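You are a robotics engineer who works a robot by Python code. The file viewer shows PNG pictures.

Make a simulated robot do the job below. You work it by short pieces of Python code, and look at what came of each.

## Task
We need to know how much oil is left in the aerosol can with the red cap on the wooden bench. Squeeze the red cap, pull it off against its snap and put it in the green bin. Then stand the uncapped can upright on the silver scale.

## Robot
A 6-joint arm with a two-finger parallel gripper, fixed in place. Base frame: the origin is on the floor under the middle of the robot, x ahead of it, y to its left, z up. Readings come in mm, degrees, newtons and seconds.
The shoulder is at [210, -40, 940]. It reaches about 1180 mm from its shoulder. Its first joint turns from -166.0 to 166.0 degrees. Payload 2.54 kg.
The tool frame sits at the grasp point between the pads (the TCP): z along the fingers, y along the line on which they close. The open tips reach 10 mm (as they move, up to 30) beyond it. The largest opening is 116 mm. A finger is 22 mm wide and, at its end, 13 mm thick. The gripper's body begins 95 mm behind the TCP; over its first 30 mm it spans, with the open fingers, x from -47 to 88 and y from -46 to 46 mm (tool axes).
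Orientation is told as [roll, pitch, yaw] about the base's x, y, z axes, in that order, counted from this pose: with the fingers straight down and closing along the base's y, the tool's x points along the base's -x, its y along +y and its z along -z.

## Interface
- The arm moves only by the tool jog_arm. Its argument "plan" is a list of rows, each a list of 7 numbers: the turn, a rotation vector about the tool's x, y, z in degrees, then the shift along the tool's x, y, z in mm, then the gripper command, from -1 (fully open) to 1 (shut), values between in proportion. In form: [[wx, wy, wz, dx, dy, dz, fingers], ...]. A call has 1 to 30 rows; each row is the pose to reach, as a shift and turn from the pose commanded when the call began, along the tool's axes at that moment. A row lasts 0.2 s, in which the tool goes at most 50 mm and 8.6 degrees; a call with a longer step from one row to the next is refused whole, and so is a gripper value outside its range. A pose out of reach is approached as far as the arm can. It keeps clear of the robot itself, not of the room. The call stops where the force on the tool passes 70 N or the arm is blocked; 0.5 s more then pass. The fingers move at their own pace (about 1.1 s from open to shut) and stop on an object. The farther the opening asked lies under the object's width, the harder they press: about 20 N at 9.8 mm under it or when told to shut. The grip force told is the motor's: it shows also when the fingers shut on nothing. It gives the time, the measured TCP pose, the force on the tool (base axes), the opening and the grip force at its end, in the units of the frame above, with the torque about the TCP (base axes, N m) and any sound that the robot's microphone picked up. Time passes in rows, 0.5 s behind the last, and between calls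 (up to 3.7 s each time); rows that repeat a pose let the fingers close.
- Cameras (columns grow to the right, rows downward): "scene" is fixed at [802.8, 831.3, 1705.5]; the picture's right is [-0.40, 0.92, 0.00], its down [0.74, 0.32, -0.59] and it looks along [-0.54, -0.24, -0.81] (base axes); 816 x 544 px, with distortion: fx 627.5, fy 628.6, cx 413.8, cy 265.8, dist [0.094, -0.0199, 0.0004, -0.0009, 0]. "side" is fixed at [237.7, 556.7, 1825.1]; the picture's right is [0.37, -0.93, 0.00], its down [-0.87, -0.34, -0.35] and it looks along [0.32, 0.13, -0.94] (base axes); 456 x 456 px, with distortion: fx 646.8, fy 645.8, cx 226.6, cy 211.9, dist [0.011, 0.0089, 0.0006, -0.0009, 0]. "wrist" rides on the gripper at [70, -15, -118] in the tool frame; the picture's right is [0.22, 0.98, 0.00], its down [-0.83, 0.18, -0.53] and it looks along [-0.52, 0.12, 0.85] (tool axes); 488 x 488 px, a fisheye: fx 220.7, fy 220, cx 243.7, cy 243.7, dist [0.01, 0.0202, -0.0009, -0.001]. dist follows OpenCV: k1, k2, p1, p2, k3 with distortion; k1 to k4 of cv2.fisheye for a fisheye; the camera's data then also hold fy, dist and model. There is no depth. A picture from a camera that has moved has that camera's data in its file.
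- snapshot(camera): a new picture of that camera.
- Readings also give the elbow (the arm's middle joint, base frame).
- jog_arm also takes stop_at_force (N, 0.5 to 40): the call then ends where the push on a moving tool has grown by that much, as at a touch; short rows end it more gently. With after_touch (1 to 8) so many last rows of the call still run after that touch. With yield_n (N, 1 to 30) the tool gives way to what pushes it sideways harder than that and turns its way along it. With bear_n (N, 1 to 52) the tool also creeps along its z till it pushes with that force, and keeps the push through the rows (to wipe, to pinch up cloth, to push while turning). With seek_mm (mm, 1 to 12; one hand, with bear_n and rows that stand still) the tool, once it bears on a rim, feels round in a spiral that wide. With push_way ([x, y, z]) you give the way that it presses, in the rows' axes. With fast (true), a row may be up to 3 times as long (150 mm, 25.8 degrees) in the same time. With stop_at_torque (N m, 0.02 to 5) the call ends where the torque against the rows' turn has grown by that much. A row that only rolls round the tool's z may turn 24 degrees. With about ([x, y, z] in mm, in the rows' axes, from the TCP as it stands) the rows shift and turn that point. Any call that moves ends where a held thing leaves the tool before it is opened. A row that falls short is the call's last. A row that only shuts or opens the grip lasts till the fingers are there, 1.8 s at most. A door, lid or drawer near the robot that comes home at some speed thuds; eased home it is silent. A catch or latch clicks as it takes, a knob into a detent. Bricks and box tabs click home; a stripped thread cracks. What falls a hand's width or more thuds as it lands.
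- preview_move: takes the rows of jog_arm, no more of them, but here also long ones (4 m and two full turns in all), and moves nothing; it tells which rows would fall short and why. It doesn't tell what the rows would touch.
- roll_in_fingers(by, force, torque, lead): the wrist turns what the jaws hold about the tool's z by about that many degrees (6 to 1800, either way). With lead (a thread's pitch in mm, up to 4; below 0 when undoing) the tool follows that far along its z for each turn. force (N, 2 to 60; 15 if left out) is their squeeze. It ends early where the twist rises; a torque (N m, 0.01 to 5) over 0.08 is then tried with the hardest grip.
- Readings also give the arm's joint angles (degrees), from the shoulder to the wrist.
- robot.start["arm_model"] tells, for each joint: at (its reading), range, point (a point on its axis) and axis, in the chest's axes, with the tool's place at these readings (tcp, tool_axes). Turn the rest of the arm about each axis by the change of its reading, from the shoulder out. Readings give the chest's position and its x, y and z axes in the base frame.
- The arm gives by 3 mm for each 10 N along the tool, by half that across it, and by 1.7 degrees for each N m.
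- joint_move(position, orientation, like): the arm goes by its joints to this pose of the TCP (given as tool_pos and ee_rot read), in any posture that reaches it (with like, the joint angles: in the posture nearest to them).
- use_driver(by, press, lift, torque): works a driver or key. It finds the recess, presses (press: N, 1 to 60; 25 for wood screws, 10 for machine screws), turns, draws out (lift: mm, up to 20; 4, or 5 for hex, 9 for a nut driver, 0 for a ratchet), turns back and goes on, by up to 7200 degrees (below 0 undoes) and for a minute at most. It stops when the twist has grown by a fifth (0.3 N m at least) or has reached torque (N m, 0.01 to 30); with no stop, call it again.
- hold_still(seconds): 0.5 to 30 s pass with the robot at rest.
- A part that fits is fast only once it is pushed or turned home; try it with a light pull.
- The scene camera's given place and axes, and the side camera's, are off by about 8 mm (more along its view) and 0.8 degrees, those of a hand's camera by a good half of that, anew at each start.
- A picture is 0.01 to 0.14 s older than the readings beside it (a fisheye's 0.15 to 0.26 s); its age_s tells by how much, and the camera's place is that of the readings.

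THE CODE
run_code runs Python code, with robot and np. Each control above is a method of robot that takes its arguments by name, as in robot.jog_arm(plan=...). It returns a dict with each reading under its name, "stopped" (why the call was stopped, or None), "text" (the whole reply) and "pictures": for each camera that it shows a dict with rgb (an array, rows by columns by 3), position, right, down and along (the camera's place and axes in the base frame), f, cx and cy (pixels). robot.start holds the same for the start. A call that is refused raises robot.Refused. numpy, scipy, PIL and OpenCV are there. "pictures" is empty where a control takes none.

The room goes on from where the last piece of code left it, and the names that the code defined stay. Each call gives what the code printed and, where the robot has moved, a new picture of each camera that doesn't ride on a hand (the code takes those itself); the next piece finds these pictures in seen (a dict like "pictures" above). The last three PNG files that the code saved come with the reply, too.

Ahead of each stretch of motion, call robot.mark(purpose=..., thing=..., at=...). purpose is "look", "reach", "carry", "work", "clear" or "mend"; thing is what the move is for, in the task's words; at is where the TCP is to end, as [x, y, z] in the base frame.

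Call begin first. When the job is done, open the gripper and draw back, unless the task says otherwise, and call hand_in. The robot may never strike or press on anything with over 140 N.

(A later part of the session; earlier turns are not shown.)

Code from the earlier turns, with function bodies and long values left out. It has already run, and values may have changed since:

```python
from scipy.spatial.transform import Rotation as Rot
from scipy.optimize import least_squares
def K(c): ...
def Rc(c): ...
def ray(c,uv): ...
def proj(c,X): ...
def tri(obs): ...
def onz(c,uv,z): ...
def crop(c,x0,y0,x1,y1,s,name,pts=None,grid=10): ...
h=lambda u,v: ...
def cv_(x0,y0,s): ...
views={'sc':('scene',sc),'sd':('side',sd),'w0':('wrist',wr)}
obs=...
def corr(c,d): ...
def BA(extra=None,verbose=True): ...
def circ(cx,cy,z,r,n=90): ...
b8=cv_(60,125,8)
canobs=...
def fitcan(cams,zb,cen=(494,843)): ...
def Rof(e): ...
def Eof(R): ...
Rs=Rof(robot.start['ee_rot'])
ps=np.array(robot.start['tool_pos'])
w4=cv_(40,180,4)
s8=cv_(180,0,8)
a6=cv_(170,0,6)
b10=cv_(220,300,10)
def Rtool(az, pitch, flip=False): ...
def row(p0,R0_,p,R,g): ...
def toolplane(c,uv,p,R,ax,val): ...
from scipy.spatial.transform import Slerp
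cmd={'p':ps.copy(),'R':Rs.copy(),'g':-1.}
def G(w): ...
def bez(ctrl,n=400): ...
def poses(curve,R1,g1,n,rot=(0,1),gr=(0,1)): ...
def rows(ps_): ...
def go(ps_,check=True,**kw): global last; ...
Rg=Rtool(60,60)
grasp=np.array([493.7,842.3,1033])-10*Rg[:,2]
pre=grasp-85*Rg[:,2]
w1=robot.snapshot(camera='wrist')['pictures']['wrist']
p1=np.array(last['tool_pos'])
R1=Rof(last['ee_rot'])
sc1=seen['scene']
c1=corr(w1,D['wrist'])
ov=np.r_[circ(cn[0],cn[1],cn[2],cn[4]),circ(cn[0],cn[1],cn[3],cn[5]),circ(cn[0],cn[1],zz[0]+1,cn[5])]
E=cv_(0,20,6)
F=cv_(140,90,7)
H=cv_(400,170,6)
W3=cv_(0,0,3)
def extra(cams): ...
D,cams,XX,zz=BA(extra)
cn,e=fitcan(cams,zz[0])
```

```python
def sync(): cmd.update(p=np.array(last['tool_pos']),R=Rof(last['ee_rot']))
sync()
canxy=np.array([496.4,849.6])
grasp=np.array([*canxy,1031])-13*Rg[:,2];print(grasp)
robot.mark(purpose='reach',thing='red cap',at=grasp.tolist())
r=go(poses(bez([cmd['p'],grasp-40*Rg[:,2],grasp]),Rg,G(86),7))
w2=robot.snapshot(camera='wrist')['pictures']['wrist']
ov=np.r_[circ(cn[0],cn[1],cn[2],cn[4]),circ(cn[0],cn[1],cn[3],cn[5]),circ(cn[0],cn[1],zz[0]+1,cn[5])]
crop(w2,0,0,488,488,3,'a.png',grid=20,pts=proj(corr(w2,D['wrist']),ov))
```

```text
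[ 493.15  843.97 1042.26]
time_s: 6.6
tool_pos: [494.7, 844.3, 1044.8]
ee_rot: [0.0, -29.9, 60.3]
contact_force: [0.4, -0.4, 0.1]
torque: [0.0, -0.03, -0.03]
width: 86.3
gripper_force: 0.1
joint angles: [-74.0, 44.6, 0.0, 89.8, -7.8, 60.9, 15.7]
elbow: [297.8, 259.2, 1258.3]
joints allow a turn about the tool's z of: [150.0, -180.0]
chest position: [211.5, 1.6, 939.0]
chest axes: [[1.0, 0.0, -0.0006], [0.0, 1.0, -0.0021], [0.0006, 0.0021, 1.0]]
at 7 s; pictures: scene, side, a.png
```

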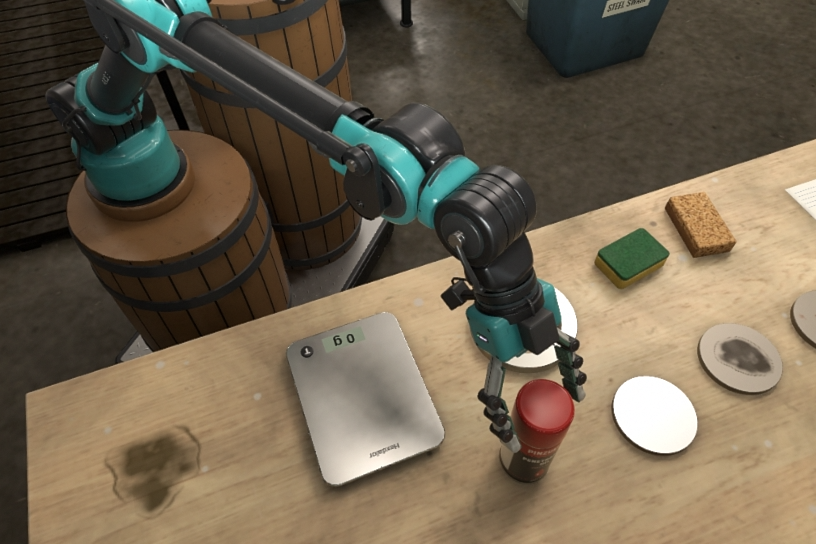

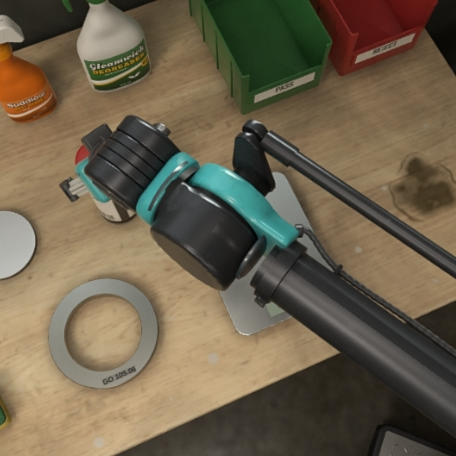

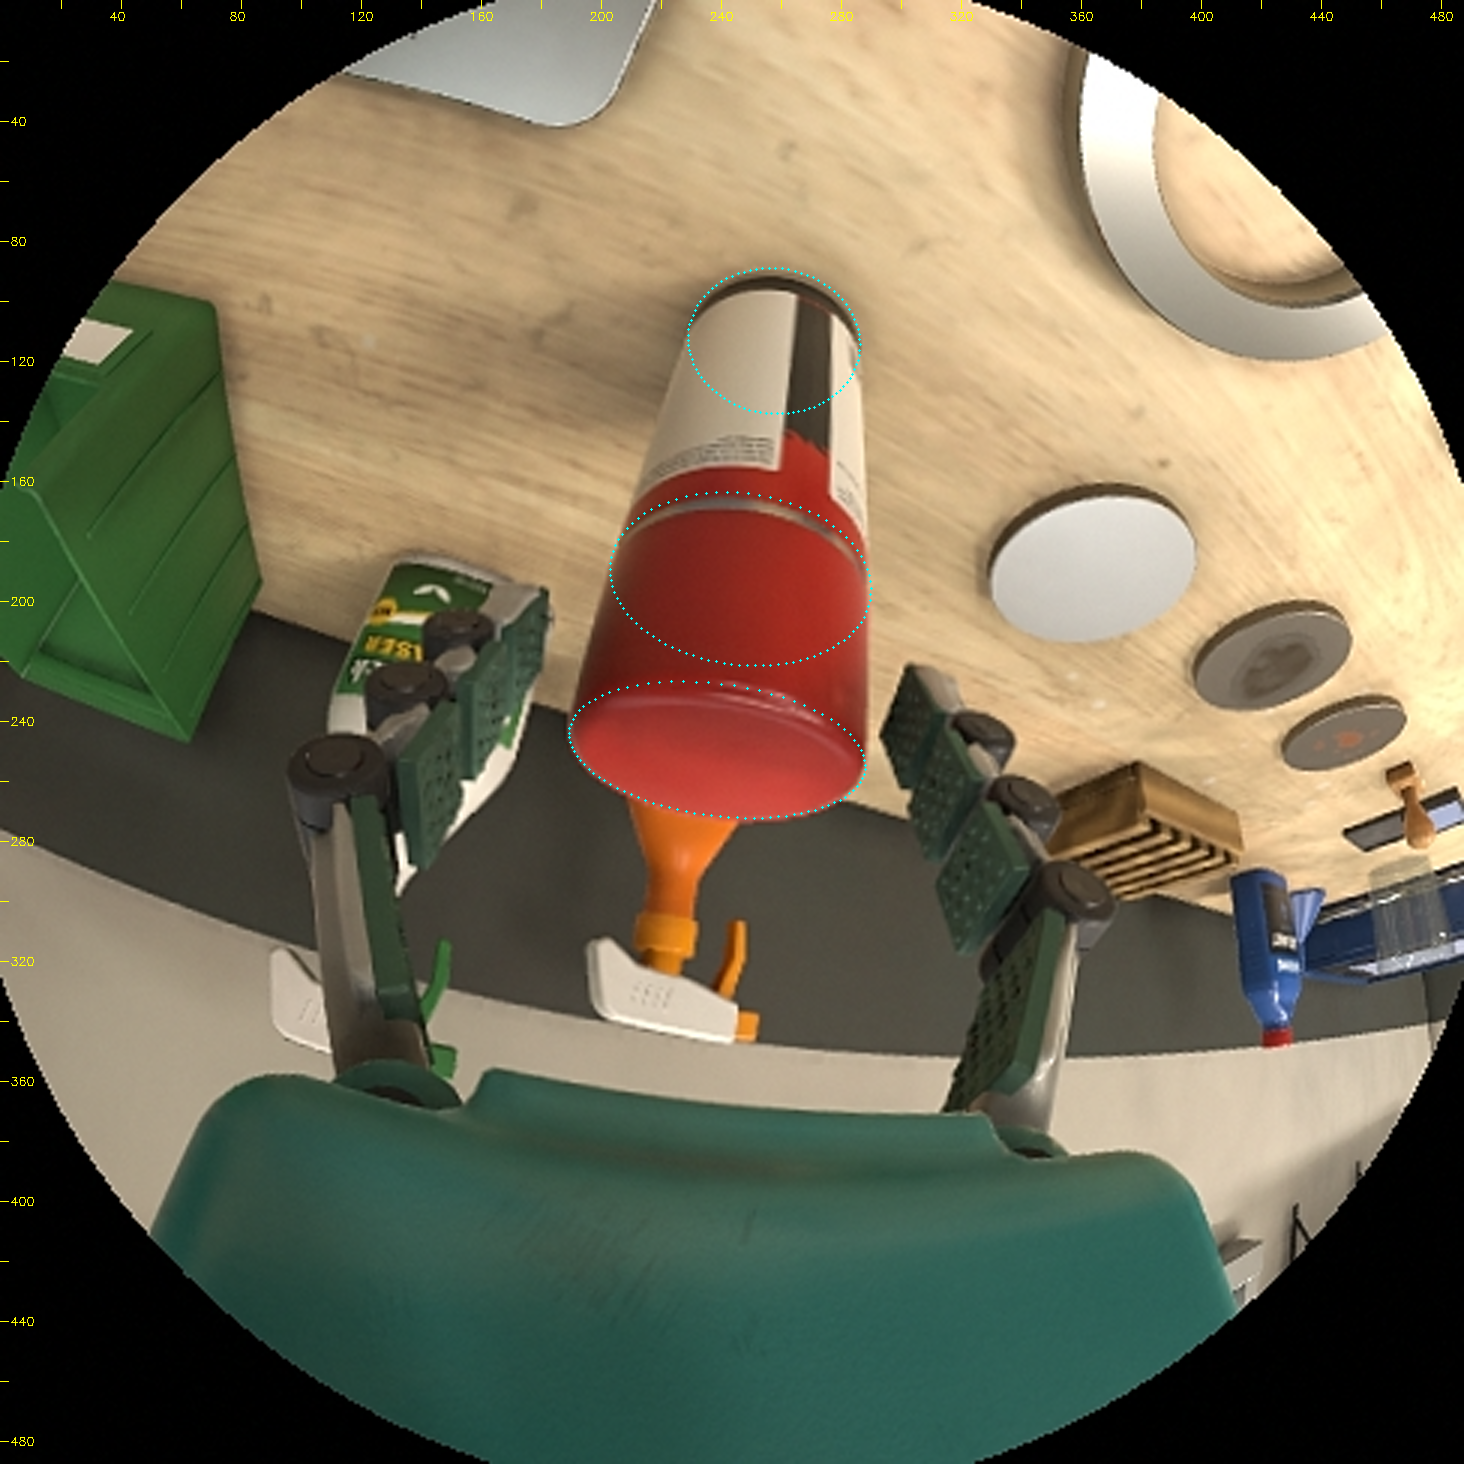

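```python
sync()
q=cmd['p']+[0,0.8,-2.5]
robot.mark(purpose='work',thing='red cap',at=q.tolist())
r=go([(q,cmd['R'],G(72))]+[(q,cmd['R'],1.)]*3)
def wshot(name='a.png',pts=None):
    w=robot.snapshot(camera='wrist')['pictures']['wrist']
    crop(w,0,0,488,488,3,name,grid=20,pts=None if pts is None else proj(corr(w,D['wrist']),pts));return w
w3=wshot(pts=ov)
s_=robot.snapshot(camera='scene')['pictures']['scene'];crop(s_,460,330,610,495,7,'b.png')
```

```text
time_s: 7.9
tool_pos: [494.2, 845.3, 1040.6]
ee_rot: [-0.2, -30.1, 60.4]
contact_force: [-0.2, -0.1, 0.2]
mean force: [-0.41, 0.03, 0.17]
torque: [0.07, -0.01, 0.01]
width: 65.2
gripper_force: 20.2
joint angles: [-74.1, 44.5, 0.0, 90.3, -8.1, 60.7, 15.8]
elbow: [295.0, 259.5, 1257.9]
joints allow a turn about the tool's z of: [150.0, -180.0]
chest position: [211.5, 1.6, 939.0]
chest axes: [[1.0, 0.0, -0.0006], [0.0, 1.0, -0.0022], [0.0006, 0.0022, 1.0]]
at 8 s; pictures: scene, side, a.png, b.png
```

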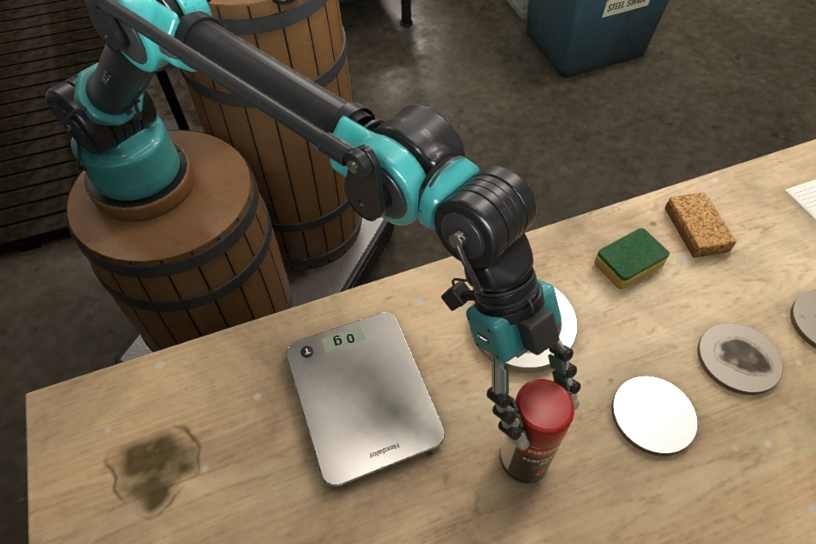

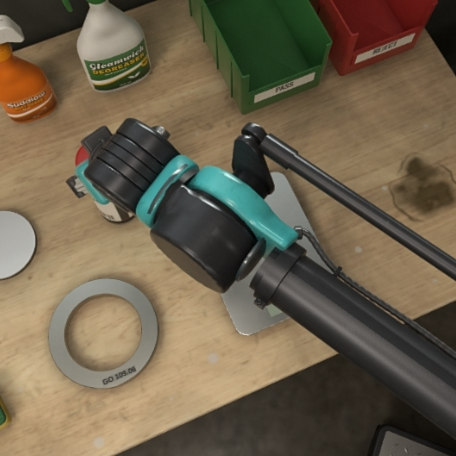

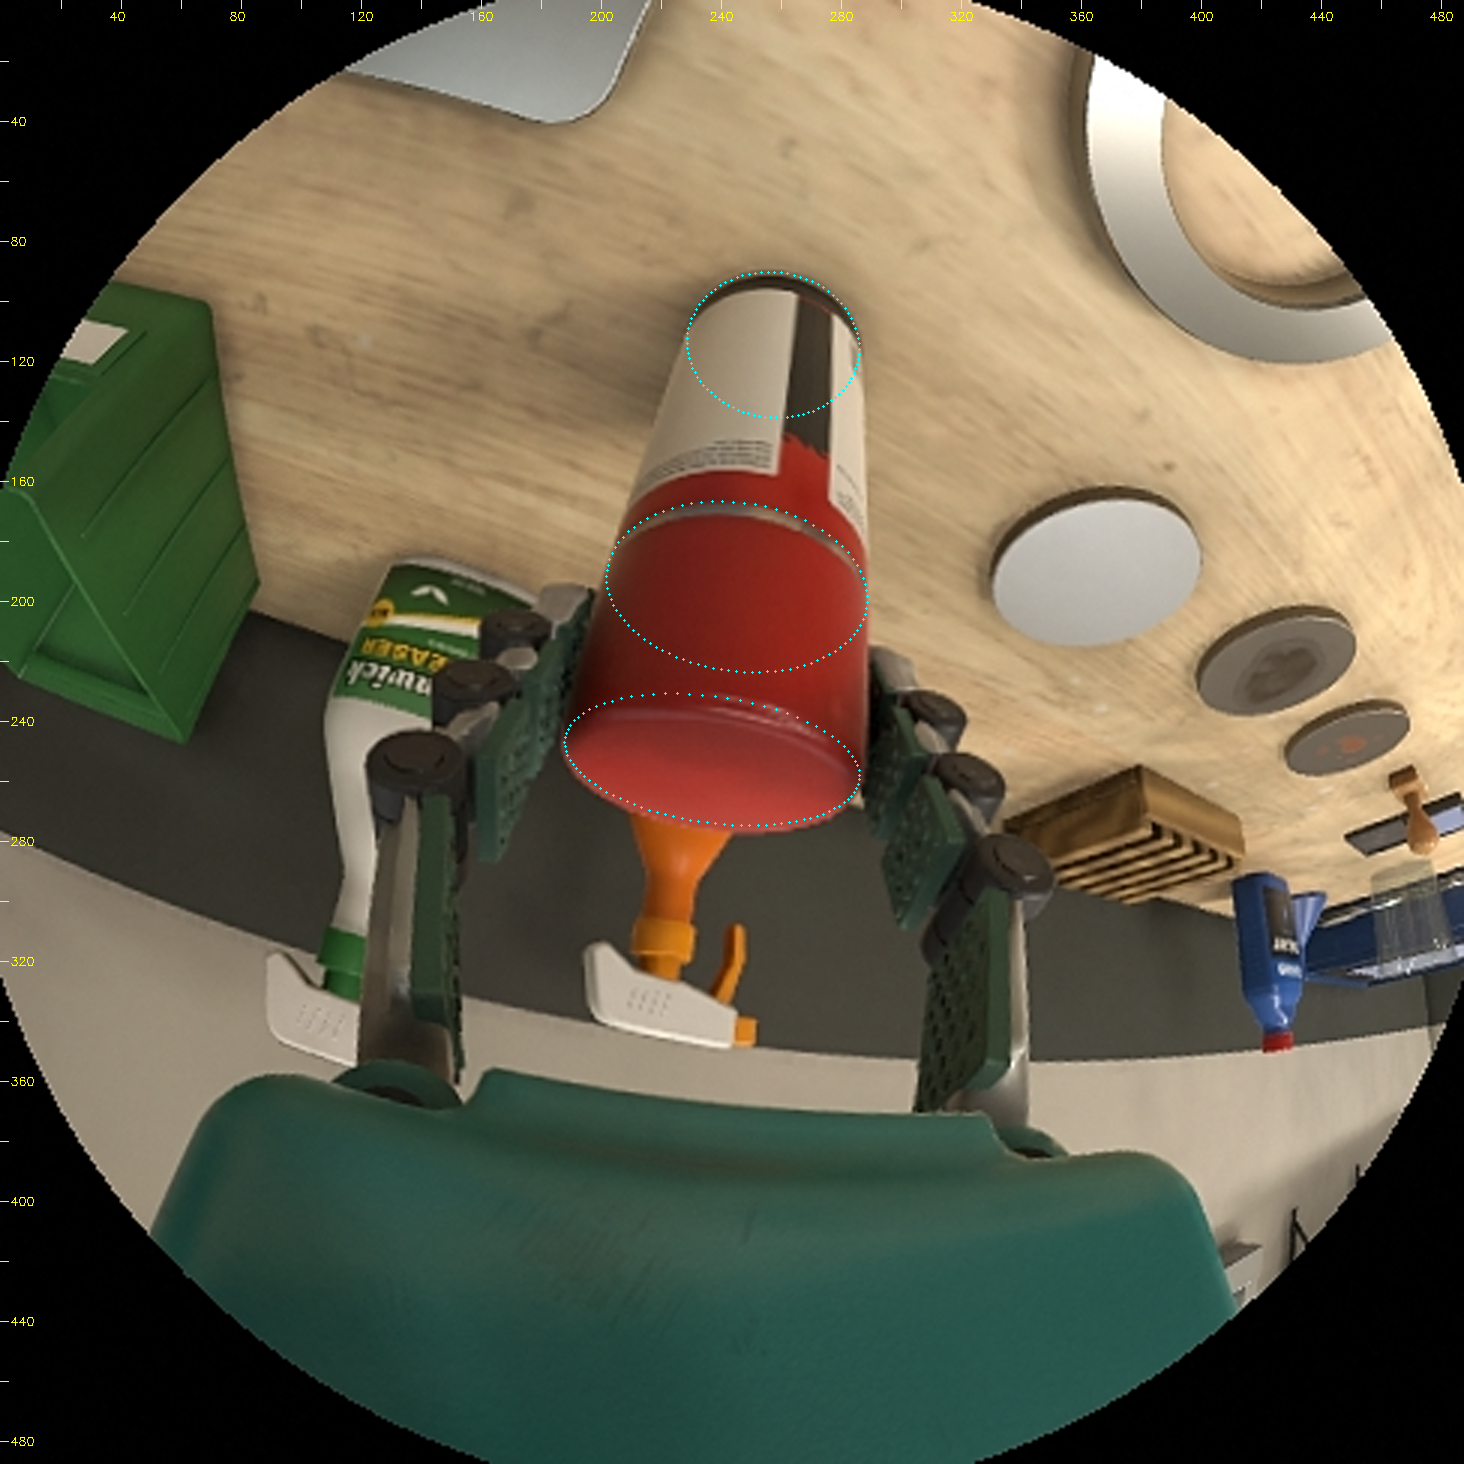

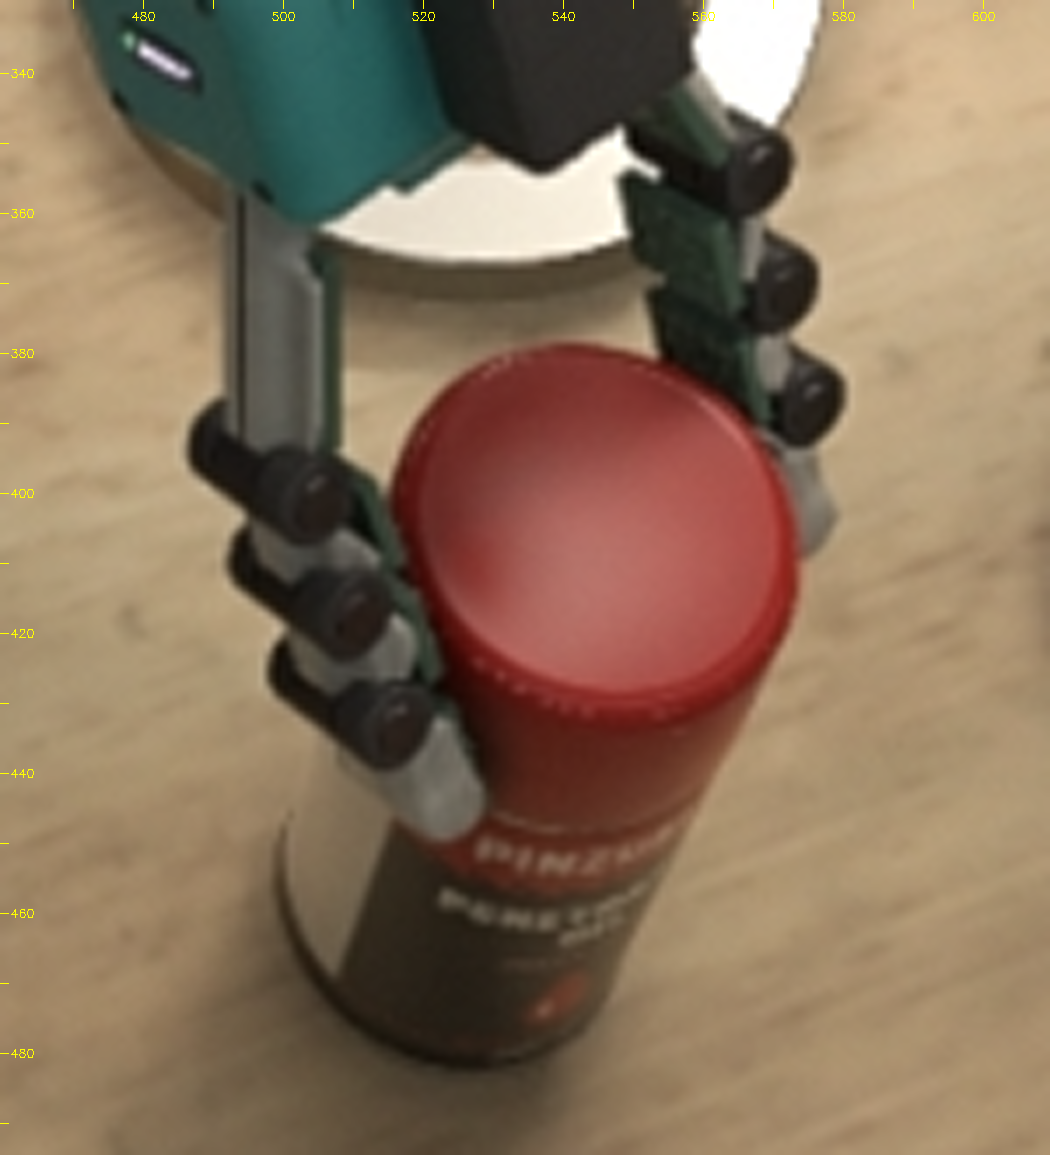

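```python
sync();gp=cmd['p'].copy();gR=cmd['R'].copy()
robot.mark(purpose='work',thing='red cap',at=(gp+[0,0,14]).tolist())
r=go([(gp+[0,0,z],gR,1.) for z in (1,2.5,4.5,7,10,14)])
w4_=wshot(pts=ov)
s_=robot.snapshot(camera='scene')['pictures']['scene'];crop(s_,460,330,610,495,7,'b.png')
```

```text
time_s: 9.4
tool_pos: [493.5, 846.6, 1053.8]
ee_rot: [-0.1, -30.0, 60.4]
contact_force: [0.5, 0.0, -2.2]
torque: [-0.01, 0.01, 0.03]
width: 65.2
gripper_force: 19.3
joint angles: [-74.1, 44.8, 0.0, 88.0, -8.0, 60.9, 15.8]
elbow: [296.0, 260.2, 1254.4]
joints allow a turn about the tool's z of: [150.0, -180.0]
chest position: [211.5, 1.7, 939.0]
chest axes: [[1.0, 0.0, -0.0007], [0.0, 1.0, -0.0023], [0.0007, 0.0023, 1.0]]
at 9 s; pictures: scene, side, a.png, b.png
```

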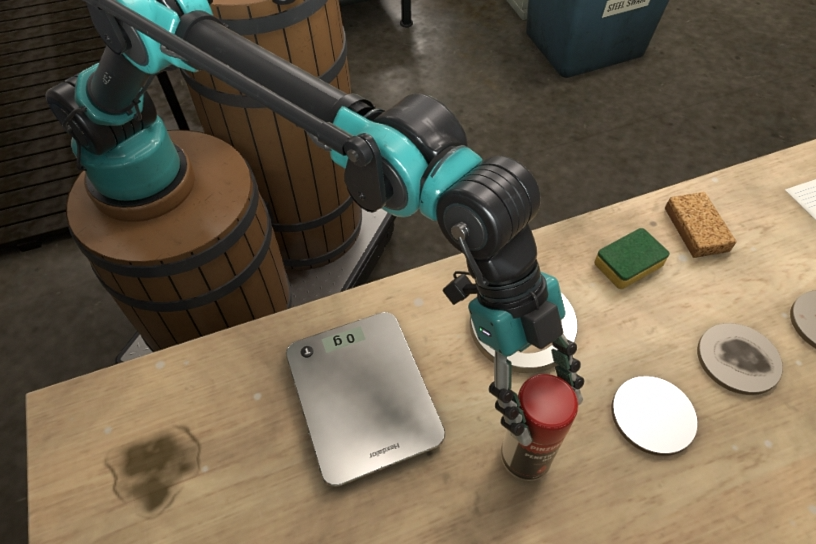

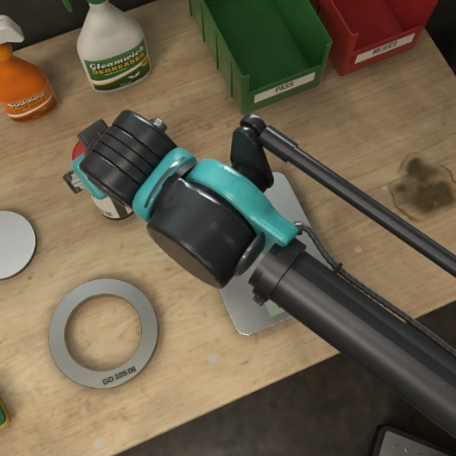

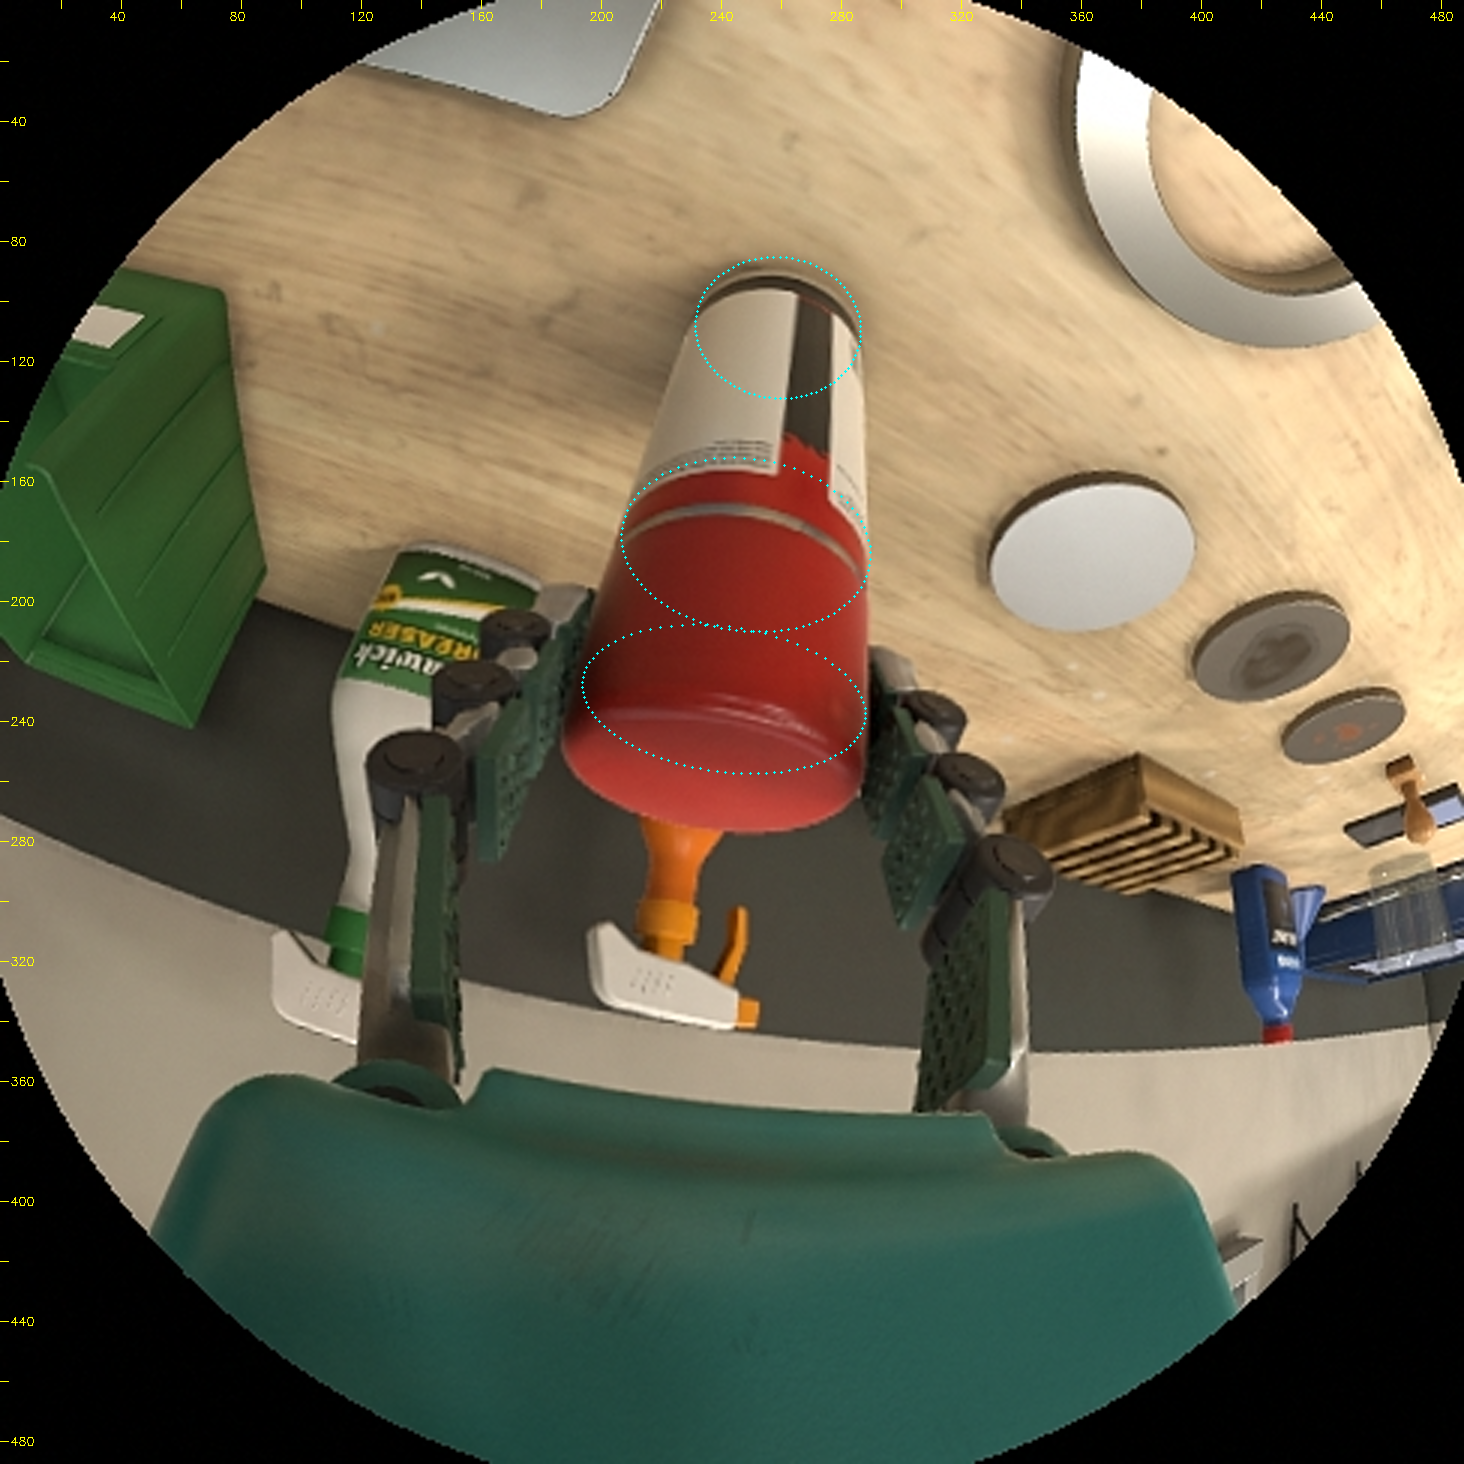

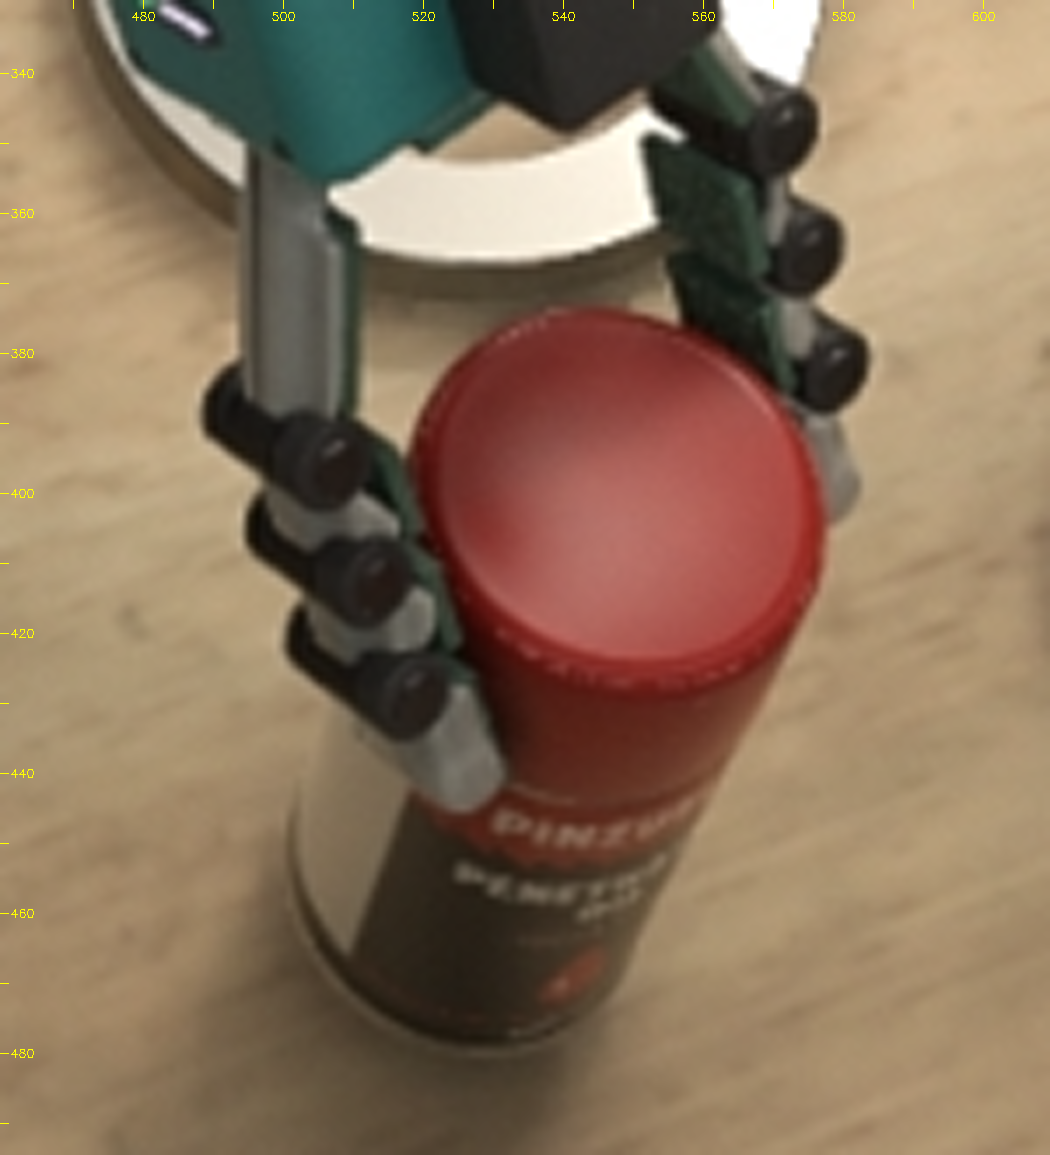

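```python
robot.mark(purpose='mend',thing='red cap',at=gp.tolist())
r=go([(gp+[0,0,z],gR,G(55)) for z in (11,6,2,0.5)]+[(gp+[0,0,.5],gR,G(45))]*2)
w5=wshot(pts=ov)
```

```text
time_s: 10.9
tool_pos: [495.0, 846.2, 1040.4]
ee_rot: [-0.1, -30.0, 60.4]
contact_force: [0.6, -0.3, -3.4]
mean force: [-0.32, -0.09, -2.58]
torque: [-0.03, 0.02, 0.0]
width: 65.2
gripper_force: 19.8
joint angles: [-74.0, 44.7, 0.0, 90.1, -8.0, 60.8, 15.8]
elbow: [295.4, 263.0, 1258.7]
joints allow a turn about the tool's z of: [150.0, -180.0]
chest position: [211.5, 1.7, 939.0]
chest axes: [[1.0, 0.0, -0.0007], [0.0, 1.0, -0.0023], [0.0007, 0.0023, 1.0]]
at 11 s; pictures: scene, side, a.png
```

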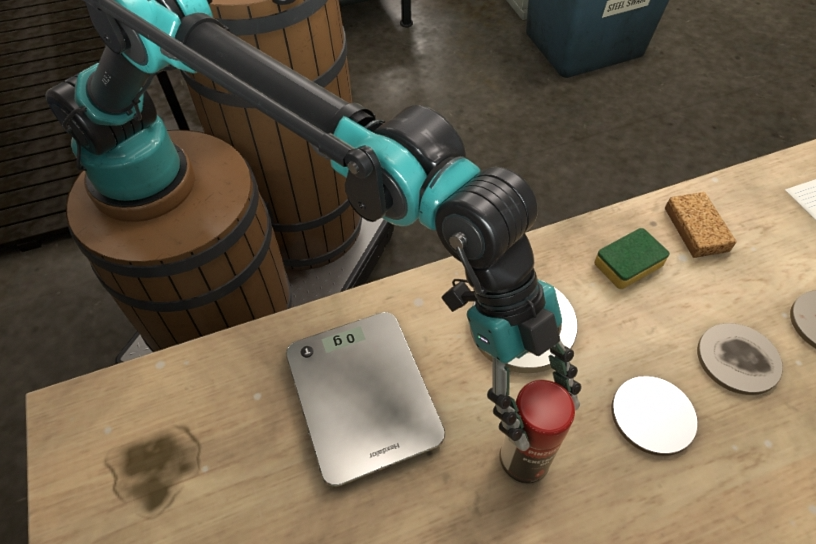

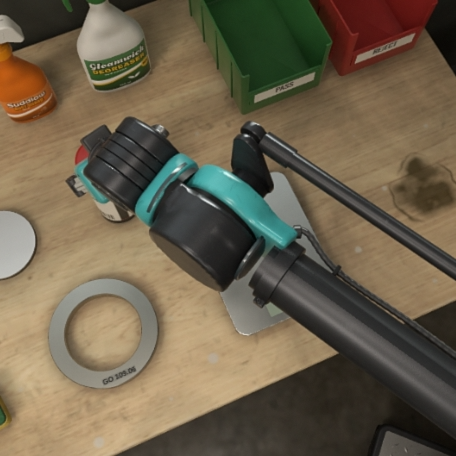

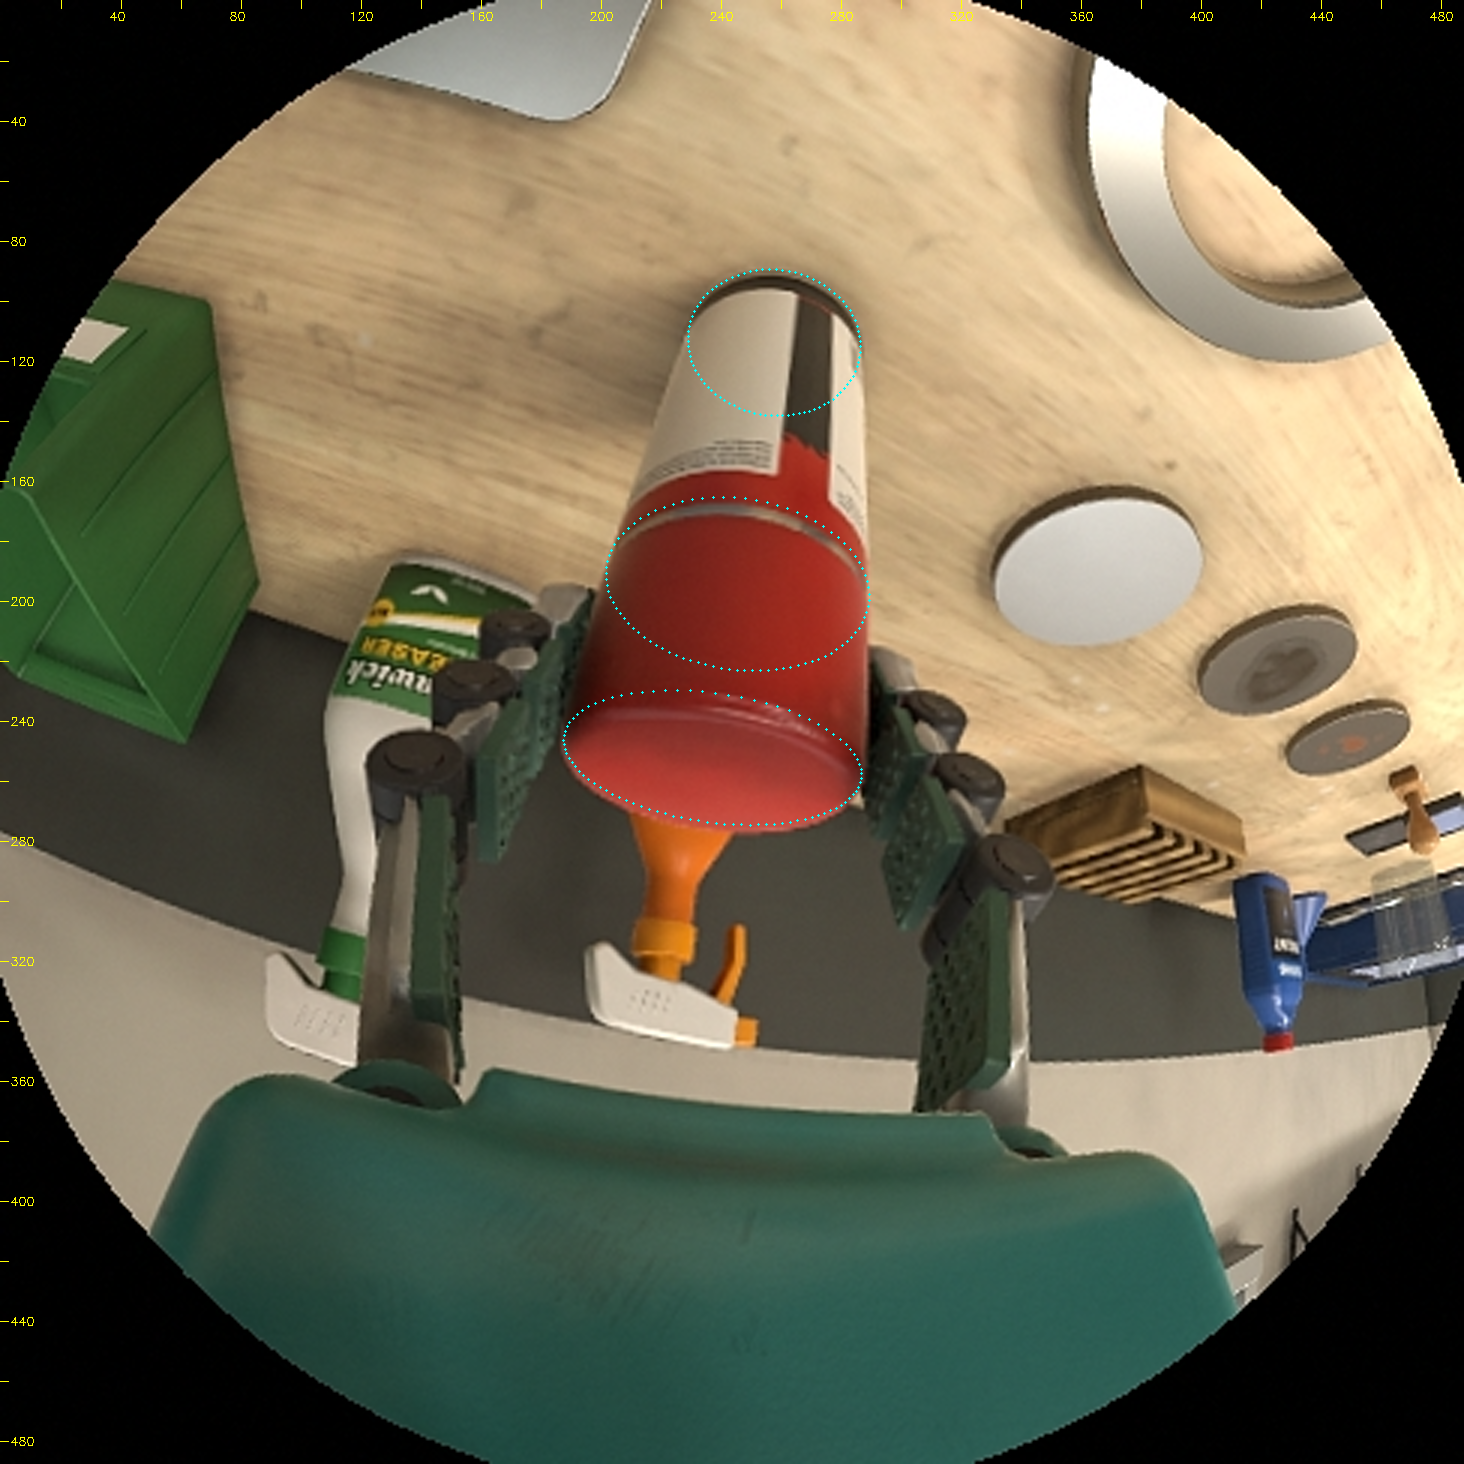

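```python
def avg(cam,n=6):
    L=[robot.snapshot(camera=cam)['pictures'][cam] for _ in range(n)]
    c=dict(L[-1]);m=np.mean([l['rgb'].astype(float) for l in L],0)
    c['rgb']=(255*(m/255)**.6).astype(np.uint8);return c
w5=avg('wrist');s5=avg('scene')
crop(w5,150,150,330,290,9,'a.png');crop(s5,490,370,590,470,12,'b.png')
```

```text
at 11 s; pictures: a.png, b.png
```

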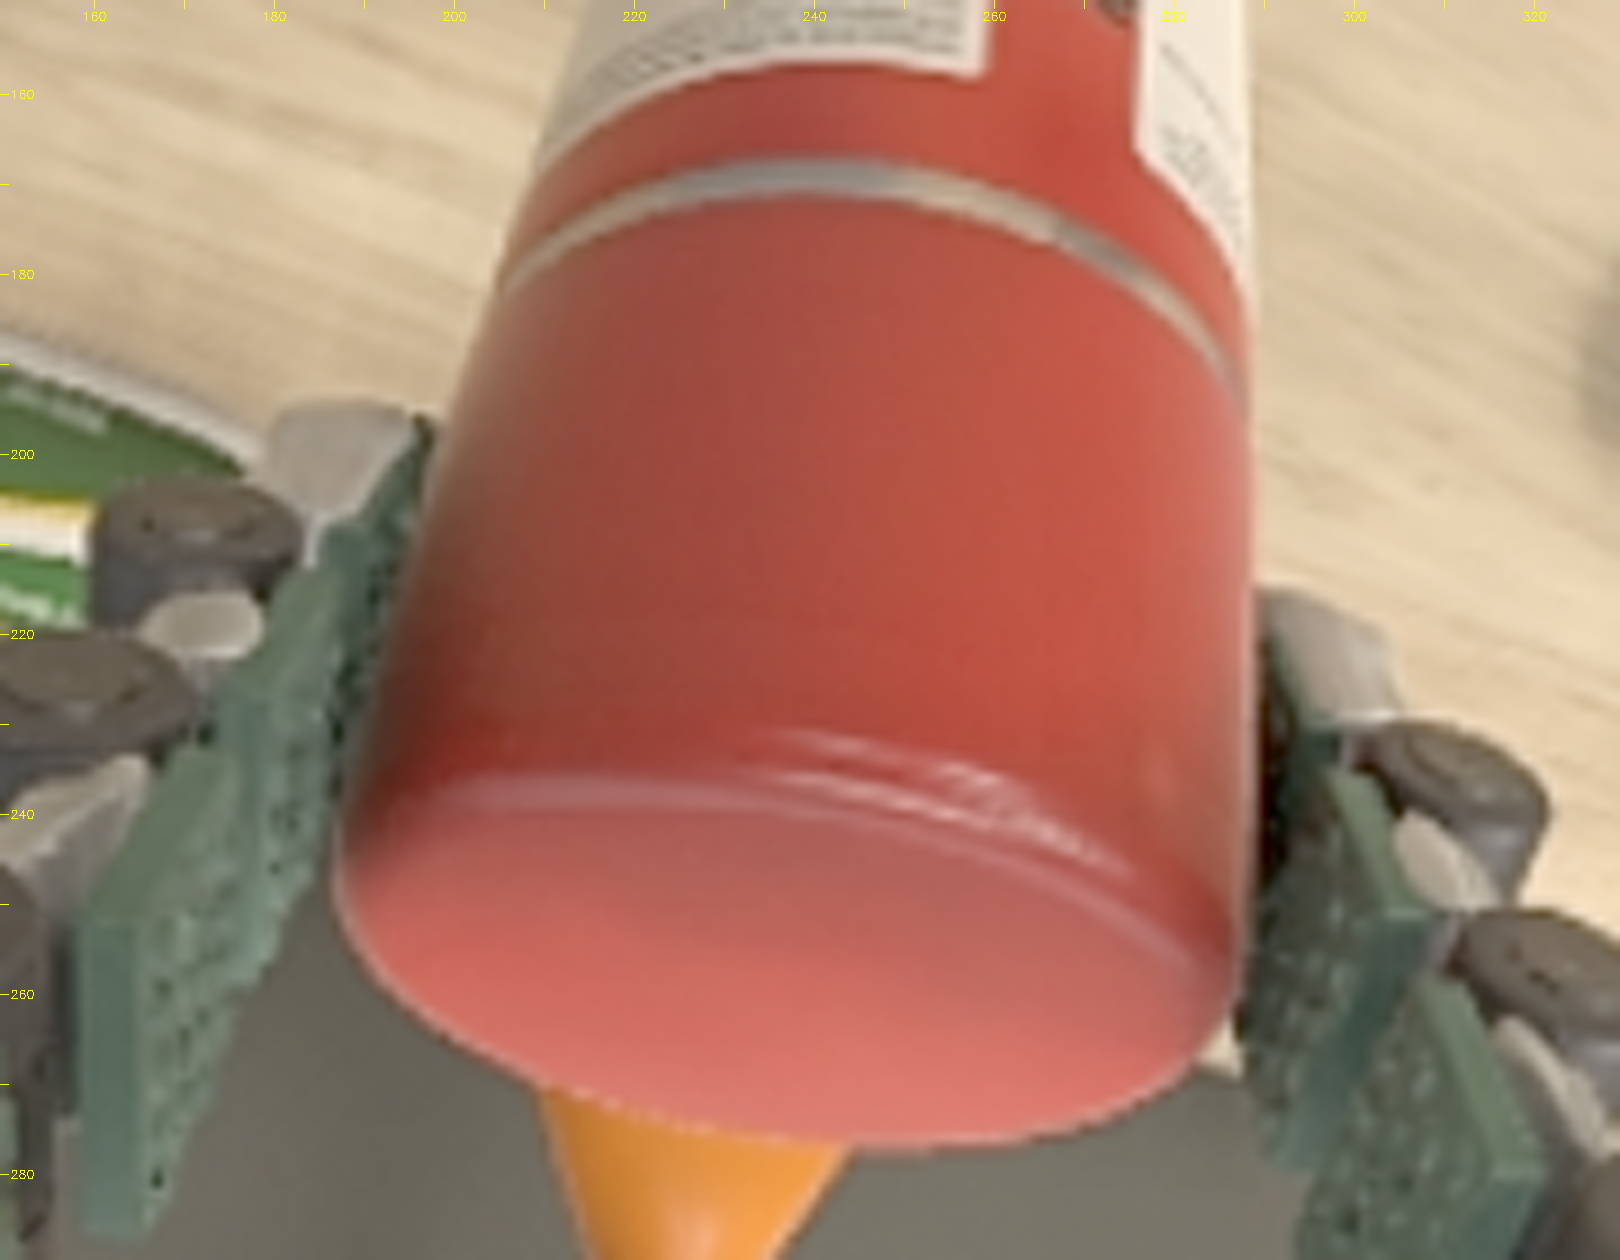

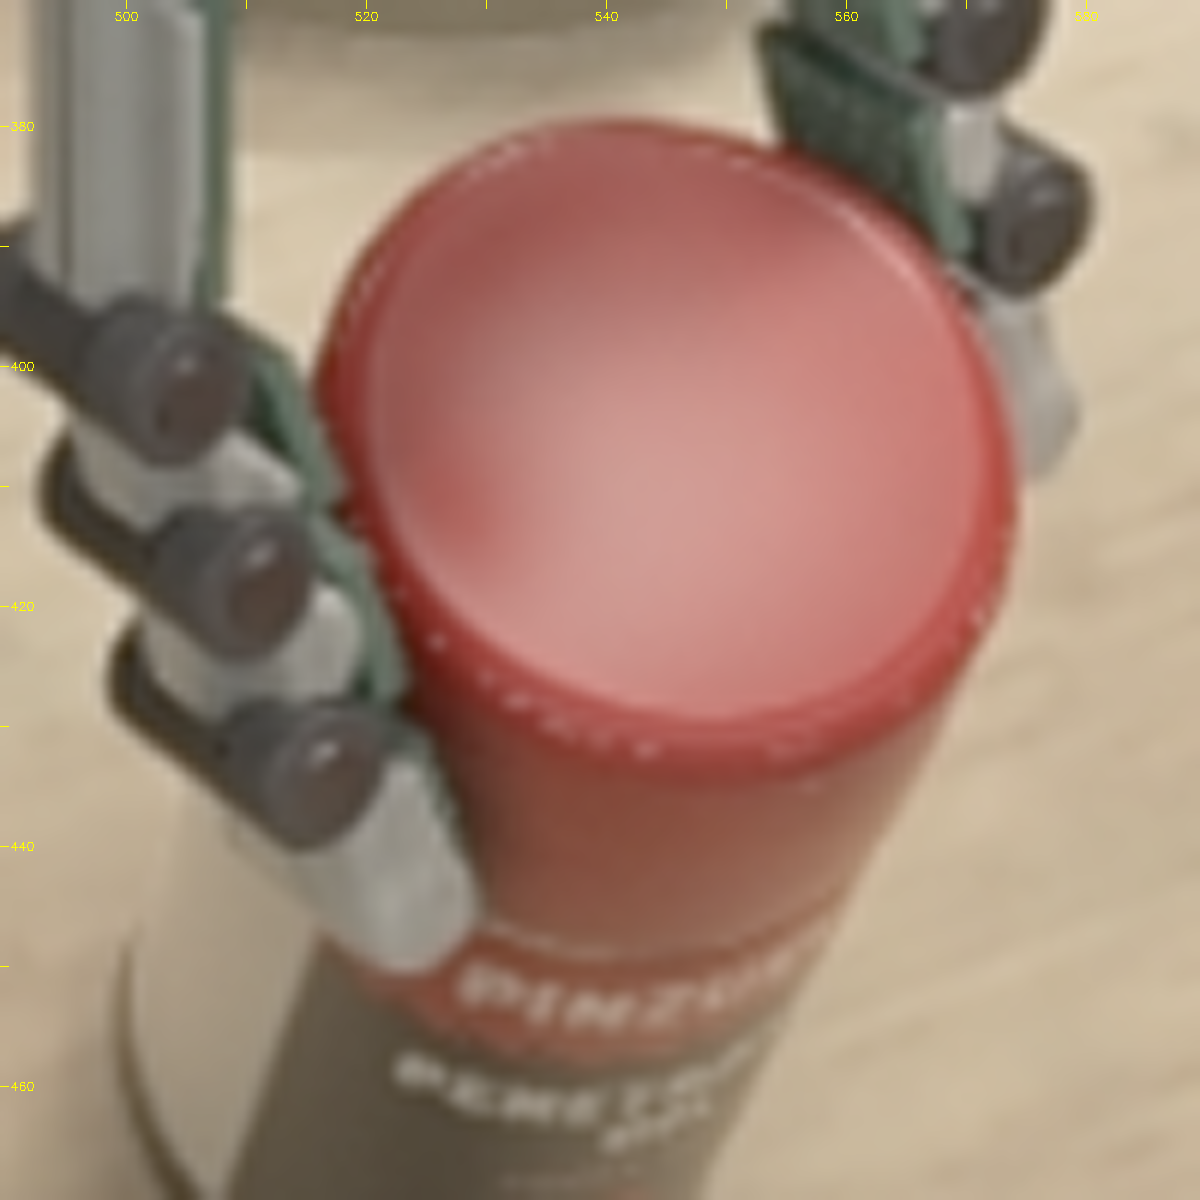

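```python
p5=np.array(last['tool_pos']);R5=Rof(last['ee_rot']);c5=corr(w5,D['wrist'])
N=cv_(150,150,9);M=cv_(490,370,12)
t=toolplane(c5,N(438,420),p5,R5,0,10.7);print('L tip +x',t,p5+R5@t)
t=toolplane(cams['sc'],M(486,912),p5,R5,0,-10.7);print('L tip -x',t,p5+R5@t)
def oncyl(c,uv,cx,cy,r):
    d=ray(c,uv);o=c['position']-[cx,cy,0]
    a=d[0]**2+d[1]**2;b=2*(o[0]*d[0]+o[1]*d[1]);cc=o[0]**2+o[1]**2-r*r
    return c['position']+d*(-b-np.sqrt(b*b-4*a*cc))/2/a
# silhouettes -> axis for a given radius
for r_ in (32.6,33):
    def res(x):
        o=[]
        for p in [(500,275),(450,400),(375,680),(585,0),(1250,400),(1256,700),(1252,100)]:
            d=ray(c5,N(*p));n=np.array([-d[1],d[0]])/np.hypot(d[0],d[1]);o.append(abs(n@(x-c5['position'][:2]))-r_)
        return o
    s=least_squares(res,[496,850]);print(r_,s.x,s.fun)
    for nm,L in [('cap edge',[(810,192),(620,228),(1050,243),(1180,335)]),('band low',[(810,160),(620,200),(1060,213)])]:
        print(nm,[oncyl(c5,N(*p),*s.x,r_)[2].round(1) for p in L])
    print('scene seam',oncyl(cams['sc'],M(600,952),*s.x,r_))
```

```text
L tip +x [ 10.7  -32.63  24.84] [ 524.95  832.78 1013.58]
L tip -x [-10.7  -33.78  25.58] [ 535.29  848.65 1023.65]
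32.6 [497.55 852.16] [-0.42  0.45 -0.04  0.   -0.4   0.06  0.32]
cap edge [np.float64(1009.5), np.float64(1009.9), np.float64(1009.5), np.float64(1010.1)]
band low [np.float64(1006.2), np.float64(1006.6), np.float64(1006.1)]
scene seam [ 529.27  859.7  1010.42]
33 [498.18 853.59] [-0.42  0.45 -0.04  0.   -0.4   0.06  0.33]
cap edge [np.float64(1008.3), np.float64(1008.7), np.float64(1008.3), np.float64(1008.9)]
band low [np.float64(1004.9), np.float64(1005.3), np.float64(1004.8)]
scene seam [ 530.64  859.57 1013.8 ]
at 11 s; pictures: none, as the robot has not moved
```

```python
sync();q=cmd['p'].copy()
robot.mark(purpose='mend',thing='red cap',at=(q+[0,0,8]).tolist())
r=go([(q+[0,0,-1],gR,G(55)),(q+[0,0,-1],gR,G(76)),(q+[0,0,-1],gR,G(76)),(q+[0,0,3],gR,G(76)),(q+[0,0,8],gR,G(76)),(q+[0,0,8],gR,1.),(q+[0,0,8],gR,1.),(q+[0,0,8],gR,1.)])
w6=avg('wrist',3);crop(w6,130,70,350,300,6,'a.png')
```

```text
time_s: 13.7
tool_pos: [492.8, 845.8, 1049.9]
ee_rot: [-0.3, -30.0, 60.5]
contact_force: [-0.4, -1.6, 0.0]
mean force: [0.29, -0.9, 0.26]
torque: [0.0, -0.04, 0.01]
width: 65.2
gripper_force: 19.6
joint angles: [-74.1, 44.8, 0.0, 88.8, -8.2, 60.8, 15.9]
elbow: [298.9, 259.9, 1255.4]
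joints allow a turn about the tool's z of: [150.0, -180.0]
chest position: [211.5, 1.6, 939.0]
chest axes: [[1.0, 0.0, -0.0007], [0.0, 1.0, -0.0021], [0.0007, 0.0021, 1.0]]
at 14 s; pictures: scene, side, a.png
```

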